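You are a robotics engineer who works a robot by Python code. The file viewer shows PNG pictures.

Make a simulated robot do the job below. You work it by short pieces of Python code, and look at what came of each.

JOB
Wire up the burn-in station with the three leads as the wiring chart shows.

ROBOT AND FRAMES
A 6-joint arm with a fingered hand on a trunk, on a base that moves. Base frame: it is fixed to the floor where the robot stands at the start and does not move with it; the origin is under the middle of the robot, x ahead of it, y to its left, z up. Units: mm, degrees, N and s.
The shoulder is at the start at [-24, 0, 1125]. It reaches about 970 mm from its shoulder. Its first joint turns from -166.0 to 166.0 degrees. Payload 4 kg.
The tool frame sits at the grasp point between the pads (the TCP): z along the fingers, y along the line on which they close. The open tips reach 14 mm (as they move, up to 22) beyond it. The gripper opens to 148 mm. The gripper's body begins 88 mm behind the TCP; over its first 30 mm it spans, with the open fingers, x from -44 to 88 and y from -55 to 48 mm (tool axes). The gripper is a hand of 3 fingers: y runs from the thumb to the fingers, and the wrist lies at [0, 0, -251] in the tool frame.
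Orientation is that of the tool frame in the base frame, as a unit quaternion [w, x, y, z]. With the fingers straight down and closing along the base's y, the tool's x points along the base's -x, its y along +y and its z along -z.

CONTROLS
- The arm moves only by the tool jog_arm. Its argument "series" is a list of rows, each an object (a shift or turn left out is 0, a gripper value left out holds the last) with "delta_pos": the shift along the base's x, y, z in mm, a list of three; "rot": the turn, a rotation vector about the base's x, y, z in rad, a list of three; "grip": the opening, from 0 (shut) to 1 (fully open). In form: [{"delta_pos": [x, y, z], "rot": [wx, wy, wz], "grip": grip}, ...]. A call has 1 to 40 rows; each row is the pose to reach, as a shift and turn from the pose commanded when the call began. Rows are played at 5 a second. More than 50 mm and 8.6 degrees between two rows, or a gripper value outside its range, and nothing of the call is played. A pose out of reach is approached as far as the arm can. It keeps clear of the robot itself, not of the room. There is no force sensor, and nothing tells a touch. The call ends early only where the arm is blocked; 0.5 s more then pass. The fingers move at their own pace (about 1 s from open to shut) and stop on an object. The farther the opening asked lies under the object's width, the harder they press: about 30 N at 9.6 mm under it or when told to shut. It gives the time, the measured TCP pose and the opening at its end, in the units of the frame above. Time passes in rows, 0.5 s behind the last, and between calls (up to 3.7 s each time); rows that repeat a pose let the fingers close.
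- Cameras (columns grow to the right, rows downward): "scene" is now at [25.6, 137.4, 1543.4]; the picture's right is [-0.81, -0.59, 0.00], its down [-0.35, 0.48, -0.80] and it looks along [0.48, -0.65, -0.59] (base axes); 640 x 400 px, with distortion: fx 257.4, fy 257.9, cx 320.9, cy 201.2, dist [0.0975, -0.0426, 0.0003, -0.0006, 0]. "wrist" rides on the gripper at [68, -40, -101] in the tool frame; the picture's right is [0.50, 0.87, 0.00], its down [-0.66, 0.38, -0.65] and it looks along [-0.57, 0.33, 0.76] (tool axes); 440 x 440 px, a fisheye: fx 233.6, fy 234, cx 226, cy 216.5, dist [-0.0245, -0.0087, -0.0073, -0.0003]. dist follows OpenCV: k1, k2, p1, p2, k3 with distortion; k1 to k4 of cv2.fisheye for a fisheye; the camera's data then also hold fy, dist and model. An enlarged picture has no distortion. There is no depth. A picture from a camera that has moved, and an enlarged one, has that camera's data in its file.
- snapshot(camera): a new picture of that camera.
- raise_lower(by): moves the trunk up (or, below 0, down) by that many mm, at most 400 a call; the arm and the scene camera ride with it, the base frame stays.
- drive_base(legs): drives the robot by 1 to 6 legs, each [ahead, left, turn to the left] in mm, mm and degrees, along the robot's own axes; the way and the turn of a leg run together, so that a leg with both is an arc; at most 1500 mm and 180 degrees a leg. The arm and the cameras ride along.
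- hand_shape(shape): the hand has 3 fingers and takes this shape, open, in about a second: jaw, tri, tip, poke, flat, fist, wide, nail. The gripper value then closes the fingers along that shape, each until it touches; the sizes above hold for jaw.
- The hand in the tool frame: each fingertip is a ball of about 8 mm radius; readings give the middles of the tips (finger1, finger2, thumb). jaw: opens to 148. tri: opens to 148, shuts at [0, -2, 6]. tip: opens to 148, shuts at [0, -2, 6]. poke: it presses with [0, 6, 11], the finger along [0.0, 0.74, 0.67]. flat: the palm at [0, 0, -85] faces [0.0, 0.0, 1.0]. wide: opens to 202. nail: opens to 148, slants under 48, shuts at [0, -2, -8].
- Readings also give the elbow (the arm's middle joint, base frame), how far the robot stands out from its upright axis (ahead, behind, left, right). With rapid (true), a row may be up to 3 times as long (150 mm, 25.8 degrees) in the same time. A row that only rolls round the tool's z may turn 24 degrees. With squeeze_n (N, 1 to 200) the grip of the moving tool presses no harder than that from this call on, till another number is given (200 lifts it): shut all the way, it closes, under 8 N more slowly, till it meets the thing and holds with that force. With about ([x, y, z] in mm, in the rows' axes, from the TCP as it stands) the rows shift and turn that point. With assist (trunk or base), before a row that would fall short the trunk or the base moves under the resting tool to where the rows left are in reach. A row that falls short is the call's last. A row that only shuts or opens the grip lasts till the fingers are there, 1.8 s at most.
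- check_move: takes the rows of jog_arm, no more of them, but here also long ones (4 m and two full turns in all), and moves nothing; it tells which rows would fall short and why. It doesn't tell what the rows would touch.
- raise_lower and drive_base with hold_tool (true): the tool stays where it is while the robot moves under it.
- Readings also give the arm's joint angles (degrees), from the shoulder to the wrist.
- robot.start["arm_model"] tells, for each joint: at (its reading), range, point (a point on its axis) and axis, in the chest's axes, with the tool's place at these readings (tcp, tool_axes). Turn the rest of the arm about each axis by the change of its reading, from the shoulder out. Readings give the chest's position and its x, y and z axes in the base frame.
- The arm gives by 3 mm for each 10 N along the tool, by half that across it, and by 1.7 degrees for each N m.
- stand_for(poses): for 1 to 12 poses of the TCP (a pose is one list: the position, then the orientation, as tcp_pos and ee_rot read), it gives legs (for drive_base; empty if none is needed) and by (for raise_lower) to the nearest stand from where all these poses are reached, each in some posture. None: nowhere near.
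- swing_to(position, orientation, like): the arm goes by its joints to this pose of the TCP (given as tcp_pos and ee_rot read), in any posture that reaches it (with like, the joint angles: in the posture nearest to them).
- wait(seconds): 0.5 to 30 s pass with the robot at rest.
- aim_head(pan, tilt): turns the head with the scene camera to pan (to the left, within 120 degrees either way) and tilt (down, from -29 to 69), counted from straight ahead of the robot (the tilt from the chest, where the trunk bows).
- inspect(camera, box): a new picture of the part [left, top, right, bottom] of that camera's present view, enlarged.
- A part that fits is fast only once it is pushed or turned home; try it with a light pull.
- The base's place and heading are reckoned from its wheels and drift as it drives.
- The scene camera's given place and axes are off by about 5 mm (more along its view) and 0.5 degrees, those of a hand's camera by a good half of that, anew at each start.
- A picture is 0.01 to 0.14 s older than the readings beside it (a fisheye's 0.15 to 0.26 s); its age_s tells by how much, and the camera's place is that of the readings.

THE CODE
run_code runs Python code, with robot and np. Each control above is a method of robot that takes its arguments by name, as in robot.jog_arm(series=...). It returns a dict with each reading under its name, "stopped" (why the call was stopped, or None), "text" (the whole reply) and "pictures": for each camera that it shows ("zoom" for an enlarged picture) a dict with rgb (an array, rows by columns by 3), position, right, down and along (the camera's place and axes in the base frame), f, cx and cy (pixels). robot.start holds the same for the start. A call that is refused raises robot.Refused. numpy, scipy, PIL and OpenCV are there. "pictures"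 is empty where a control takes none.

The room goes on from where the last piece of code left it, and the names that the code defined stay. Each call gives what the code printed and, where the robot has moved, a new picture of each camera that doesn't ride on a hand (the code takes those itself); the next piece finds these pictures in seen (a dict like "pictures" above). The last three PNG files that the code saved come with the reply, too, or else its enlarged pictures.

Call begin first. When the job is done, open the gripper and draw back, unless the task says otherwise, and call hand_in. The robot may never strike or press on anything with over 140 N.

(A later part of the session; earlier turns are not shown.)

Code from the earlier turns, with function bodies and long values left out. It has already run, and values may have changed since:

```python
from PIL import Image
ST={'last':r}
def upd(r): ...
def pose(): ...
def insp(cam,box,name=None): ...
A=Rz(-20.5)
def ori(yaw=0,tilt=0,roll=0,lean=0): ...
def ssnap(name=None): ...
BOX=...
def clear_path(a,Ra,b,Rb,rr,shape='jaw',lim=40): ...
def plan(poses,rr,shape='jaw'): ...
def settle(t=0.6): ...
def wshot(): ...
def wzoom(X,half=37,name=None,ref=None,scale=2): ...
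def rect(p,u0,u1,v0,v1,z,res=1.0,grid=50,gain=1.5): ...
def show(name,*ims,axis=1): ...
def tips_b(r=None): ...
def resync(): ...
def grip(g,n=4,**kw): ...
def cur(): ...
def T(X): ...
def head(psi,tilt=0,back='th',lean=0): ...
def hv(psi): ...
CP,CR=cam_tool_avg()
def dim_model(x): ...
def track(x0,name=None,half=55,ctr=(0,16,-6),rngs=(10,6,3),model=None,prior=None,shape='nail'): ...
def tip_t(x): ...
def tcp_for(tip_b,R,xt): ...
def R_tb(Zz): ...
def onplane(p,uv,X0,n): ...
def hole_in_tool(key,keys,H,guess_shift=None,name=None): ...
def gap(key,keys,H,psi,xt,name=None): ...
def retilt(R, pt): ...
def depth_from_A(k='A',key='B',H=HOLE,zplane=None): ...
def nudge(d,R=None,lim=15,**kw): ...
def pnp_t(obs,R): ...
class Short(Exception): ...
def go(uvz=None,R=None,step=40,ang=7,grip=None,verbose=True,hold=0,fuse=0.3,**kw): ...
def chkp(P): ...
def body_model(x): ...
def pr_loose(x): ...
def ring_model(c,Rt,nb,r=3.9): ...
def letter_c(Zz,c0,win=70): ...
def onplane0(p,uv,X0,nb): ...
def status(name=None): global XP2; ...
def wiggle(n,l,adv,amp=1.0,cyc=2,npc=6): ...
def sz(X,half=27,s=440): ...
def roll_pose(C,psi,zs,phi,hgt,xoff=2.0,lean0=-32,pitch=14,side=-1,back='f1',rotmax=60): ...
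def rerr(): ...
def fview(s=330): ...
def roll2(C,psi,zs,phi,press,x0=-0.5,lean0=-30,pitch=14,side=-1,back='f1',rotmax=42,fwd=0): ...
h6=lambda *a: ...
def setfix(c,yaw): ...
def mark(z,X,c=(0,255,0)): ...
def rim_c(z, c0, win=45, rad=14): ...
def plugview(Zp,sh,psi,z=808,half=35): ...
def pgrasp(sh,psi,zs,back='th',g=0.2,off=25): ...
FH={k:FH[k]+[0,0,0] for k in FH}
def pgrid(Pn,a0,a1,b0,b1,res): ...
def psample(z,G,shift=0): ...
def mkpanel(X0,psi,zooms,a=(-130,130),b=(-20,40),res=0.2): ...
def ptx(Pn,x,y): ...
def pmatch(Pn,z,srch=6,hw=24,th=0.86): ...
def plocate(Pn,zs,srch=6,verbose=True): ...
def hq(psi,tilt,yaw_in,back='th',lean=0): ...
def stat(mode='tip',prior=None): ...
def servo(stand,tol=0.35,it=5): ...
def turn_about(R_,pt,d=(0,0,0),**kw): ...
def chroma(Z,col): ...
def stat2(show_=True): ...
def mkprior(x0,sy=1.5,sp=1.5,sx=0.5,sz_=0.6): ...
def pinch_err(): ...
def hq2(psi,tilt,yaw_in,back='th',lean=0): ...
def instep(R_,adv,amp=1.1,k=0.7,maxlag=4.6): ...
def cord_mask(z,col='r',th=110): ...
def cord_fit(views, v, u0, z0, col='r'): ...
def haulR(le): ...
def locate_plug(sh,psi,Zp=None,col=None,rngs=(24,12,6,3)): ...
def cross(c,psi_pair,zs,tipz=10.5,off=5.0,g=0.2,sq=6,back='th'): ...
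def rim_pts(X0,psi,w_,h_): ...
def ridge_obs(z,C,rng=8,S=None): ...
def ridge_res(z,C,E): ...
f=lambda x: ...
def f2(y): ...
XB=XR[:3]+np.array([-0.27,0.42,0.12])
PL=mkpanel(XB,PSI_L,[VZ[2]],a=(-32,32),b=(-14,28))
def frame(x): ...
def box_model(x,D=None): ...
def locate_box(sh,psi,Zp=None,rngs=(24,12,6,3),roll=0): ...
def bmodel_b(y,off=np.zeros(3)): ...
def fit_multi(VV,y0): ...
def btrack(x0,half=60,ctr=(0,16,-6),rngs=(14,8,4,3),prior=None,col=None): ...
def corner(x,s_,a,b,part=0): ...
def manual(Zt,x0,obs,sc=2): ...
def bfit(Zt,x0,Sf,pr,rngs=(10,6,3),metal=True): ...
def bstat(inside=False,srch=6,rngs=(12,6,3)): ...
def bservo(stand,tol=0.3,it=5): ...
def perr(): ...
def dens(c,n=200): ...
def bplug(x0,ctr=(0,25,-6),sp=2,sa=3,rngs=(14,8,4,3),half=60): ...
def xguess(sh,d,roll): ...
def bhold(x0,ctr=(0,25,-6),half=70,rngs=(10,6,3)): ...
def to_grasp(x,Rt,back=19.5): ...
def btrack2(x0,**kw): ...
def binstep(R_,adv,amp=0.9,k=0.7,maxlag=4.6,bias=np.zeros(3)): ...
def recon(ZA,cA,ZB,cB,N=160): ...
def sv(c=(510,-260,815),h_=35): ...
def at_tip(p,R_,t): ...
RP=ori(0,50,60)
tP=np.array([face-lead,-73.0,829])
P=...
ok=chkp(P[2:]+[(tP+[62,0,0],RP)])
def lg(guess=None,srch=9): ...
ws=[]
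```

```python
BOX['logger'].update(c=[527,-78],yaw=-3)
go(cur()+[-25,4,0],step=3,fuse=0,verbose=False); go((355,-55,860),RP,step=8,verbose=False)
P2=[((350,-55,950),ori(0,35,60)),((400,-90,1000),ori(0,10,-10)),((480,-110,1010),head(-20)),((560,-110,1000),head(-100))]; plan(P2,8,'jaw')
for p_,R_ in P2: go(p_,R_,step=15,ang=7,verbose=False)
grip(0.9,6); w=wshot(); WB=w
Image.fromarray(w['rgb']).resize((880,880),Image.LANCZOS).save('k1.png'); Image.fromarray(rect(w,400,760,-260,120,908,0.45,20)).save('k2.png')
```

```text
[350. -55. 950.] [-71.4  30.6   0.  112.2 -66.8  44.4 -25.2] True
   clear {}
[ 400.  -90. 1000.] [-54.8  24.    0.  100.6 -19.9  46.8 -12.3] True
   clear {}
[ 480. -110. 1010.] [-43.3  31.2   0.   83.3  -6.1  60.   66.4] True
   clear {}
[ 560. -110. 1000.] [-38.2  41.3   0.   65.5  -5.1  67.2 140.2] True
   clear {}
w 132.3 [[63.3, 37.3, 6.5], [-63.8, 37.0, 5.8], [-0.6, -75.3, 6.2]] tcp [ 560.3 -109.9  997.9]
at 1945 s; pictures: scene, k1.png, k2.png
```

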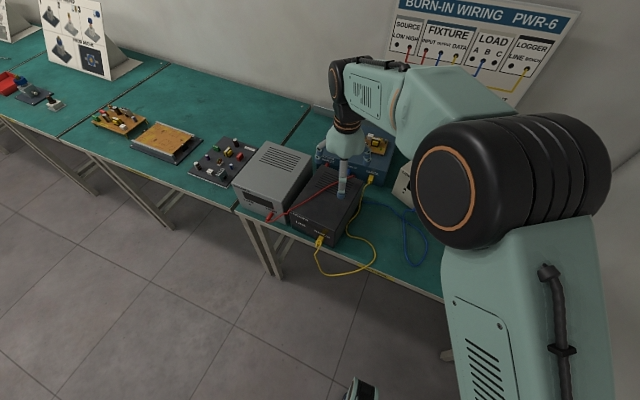

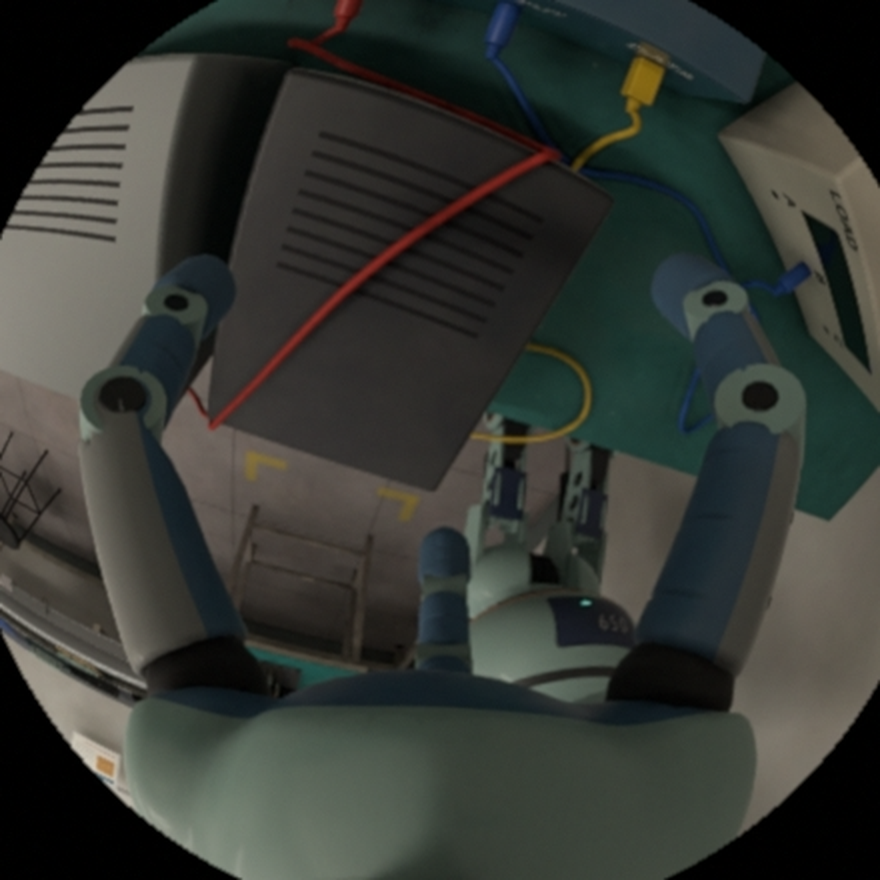

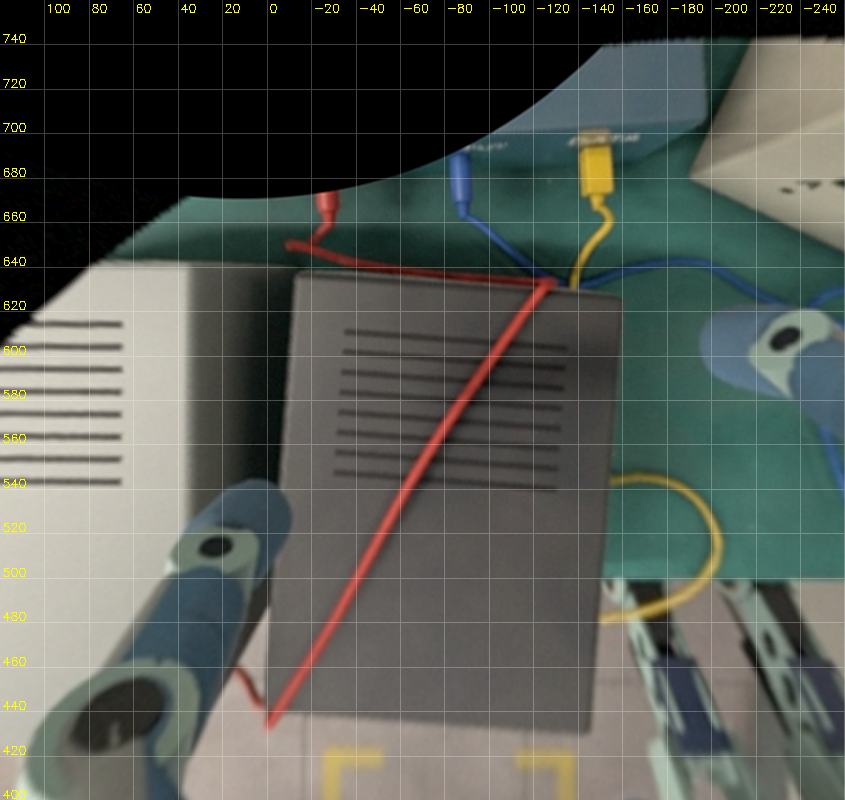

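```python
go((520,-150,1020),head(-100),step=20,verbose=False); grip(0.25,5)
r=upd(robot.drive_base(legs=[[0,270,0]],hold_tool=True)); resync(); print(r['stopped'],cur(),T(r['robot x, y, heading'][:2]+[0]),r['joint angles'])
r=upd(robot.aim_head(pan=0,tilt=52)); resync()
BOX['logger'].update(c=[528,-78],yaw=-4.2)
def flush(Hh,psi,Rv,hgt=200,side=0,back=5,zr=852):
    n_,l_=hv(psi),hv(psi+90); a=Hh-back*n_+side*l_+[0,0,hgt]-(A.T@Rv)@CP; p_,R0_=pose()
    o=clear_path(T(p_)-[5,0,0],R0_,a-[5,0,0],Rv,27,'jaw',lim=20); assert min(v[0] for v in o.values())>8
    go(a,Rv,step=18,ang=8,hold=1,verbose=False); w=wshot(); z=wzoom(Hh-12*n_,38,None,w)
    return rect(z,Hh[0]-32,Hh[0]+14,Hh[1]-21,Hh[1]+21,zr,0.1,0,gain=1.8),z
DR=np.array([5.,0,0]); ims=[]
for k in ('DATA','OUTPUT','INPUT'): ims.append(flush(FH[k]+DR,3.4,head(-100),hgt=228,back=7)[0])
show('k1.png',*ims)
```

```text
w 36.7 [[23.0, 12.8, 6.5], [-22.3, 12.6, 5.9], [-0.3, -25.7, 5.6]] tcp [ 520.  -150.1 1017.6]
None [ 521.5 -144.9 1019. ] [  77.7 -219.2    0. ] [-9.1, 14.8, 0.0, 106.4, -1.3, 51.2, 110.3]
   clear {}
   clear {}
   clear {}
at 1964 s; pictures: scene, k1.png
```

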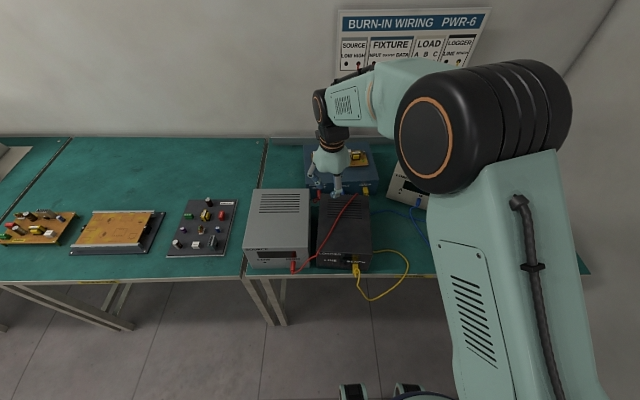

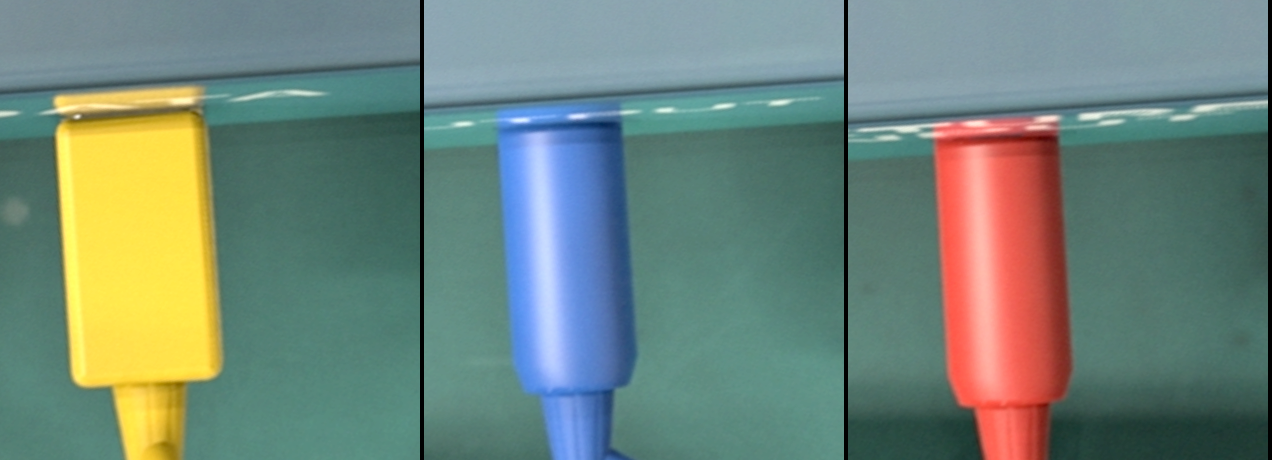

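```python
ims=[]; go((540,0,985),head(-40),step=20,ang=8,verbose=False)
ims.append(flush(np.array([435.3,68.4,846])+DR+[0,2,0],-0.7,head(0),hgt=235,side=50,back=7)[0])
ims.append(flush(np.array([432.5,-110,846]),-4.2,head(0),hgt=225,side=65,back=7)[0])
go((540,-220,990),head(-60),step=20,ang=8,verbose=False)
HL=np.array([745,-387,846])-100*hv(-25.5)+DR; im,z=flush(HL,-25.5,head(-130),hgt=240,back=7); ims.append(rect(z,HL[0]-36,HL[0]+14,HL[1]-18,HL[1]+28,852,0.11,0,gain=1.5))
show('k1.png',*ims)
```

```text
clear {}
   clear {}
   clear {}
at 1977 s; pictures: scene, k1.png
```

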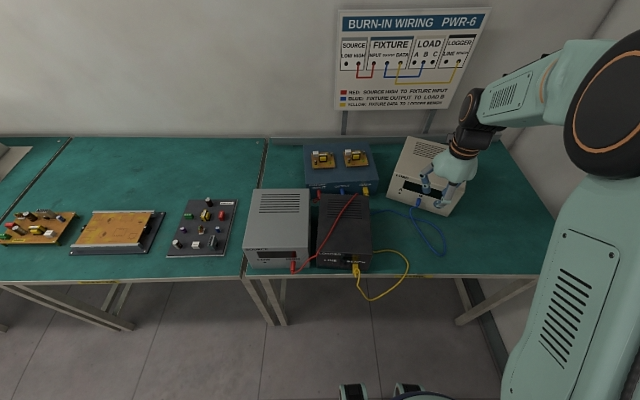

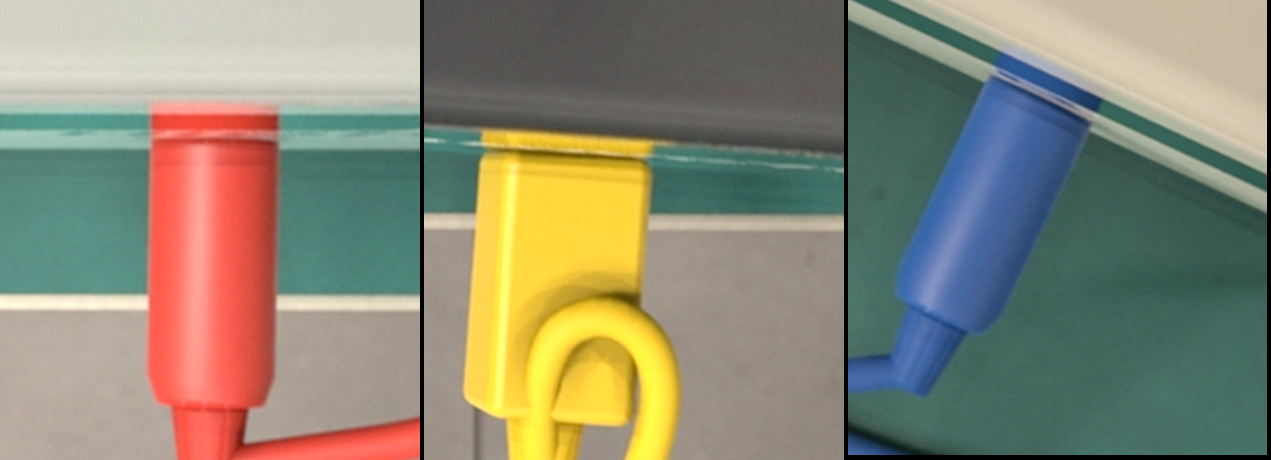

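```python
go((520,-380,1040),head(-80),step=20,ang=8,verbose=False); go((380,-470,1080),head(-30),step=20,ang=8,verbose=False); grip(1.0,6,squeeze_n=200); settle(3)
s=ssnap(); z1=insp('scene',[315,0,507,120]); z2=insp('scene',[225,130,505,305])
Image.fromarray(z1['rgb']).save('k1.png'); Image.fromarray(z2['rgb']).resize((1280,800),Image.LANCZOS).save('k2.png')
```

```text
w 148.2 [[72.2, 41.4, 5.8], [-70.7, 41.6, 5.6], [0.0, -82.7, 5.8]] tcp [ 380.4 -469.2 1081.8]
at 1986 s; pictures: scene, k1.png, k2.png
```

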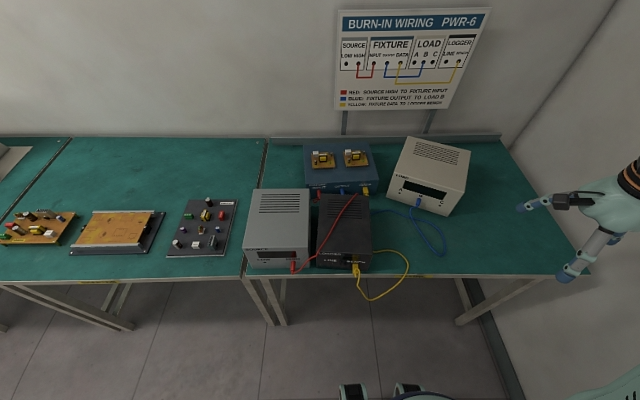

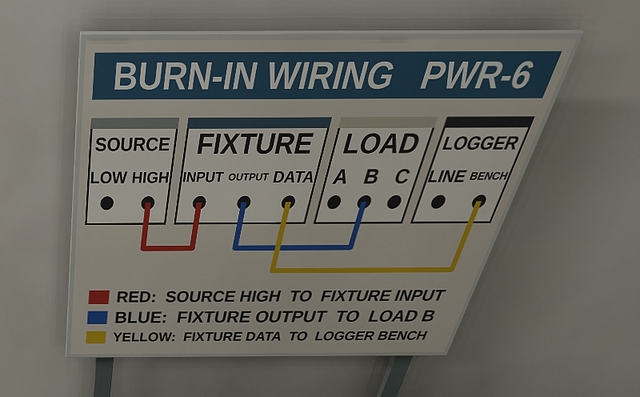

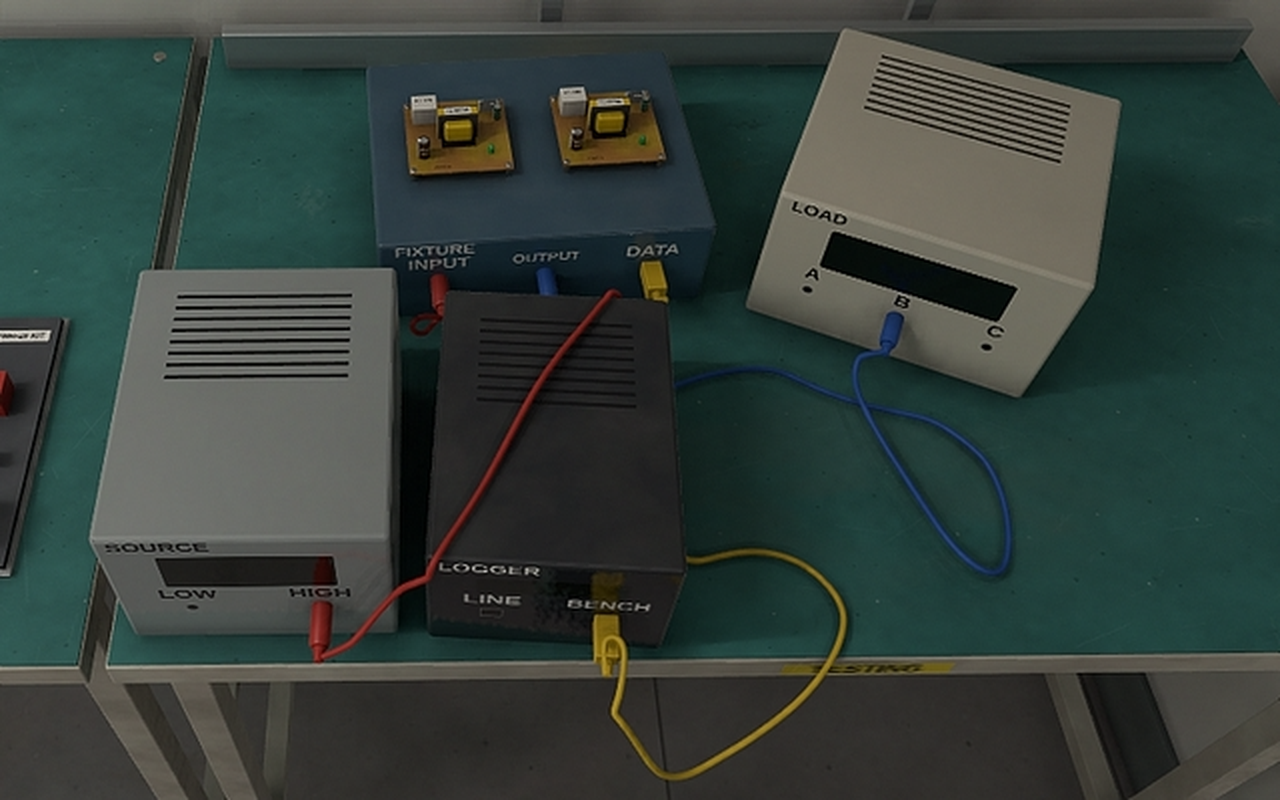

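Request:
hand_in()

```text
Handed in.
```

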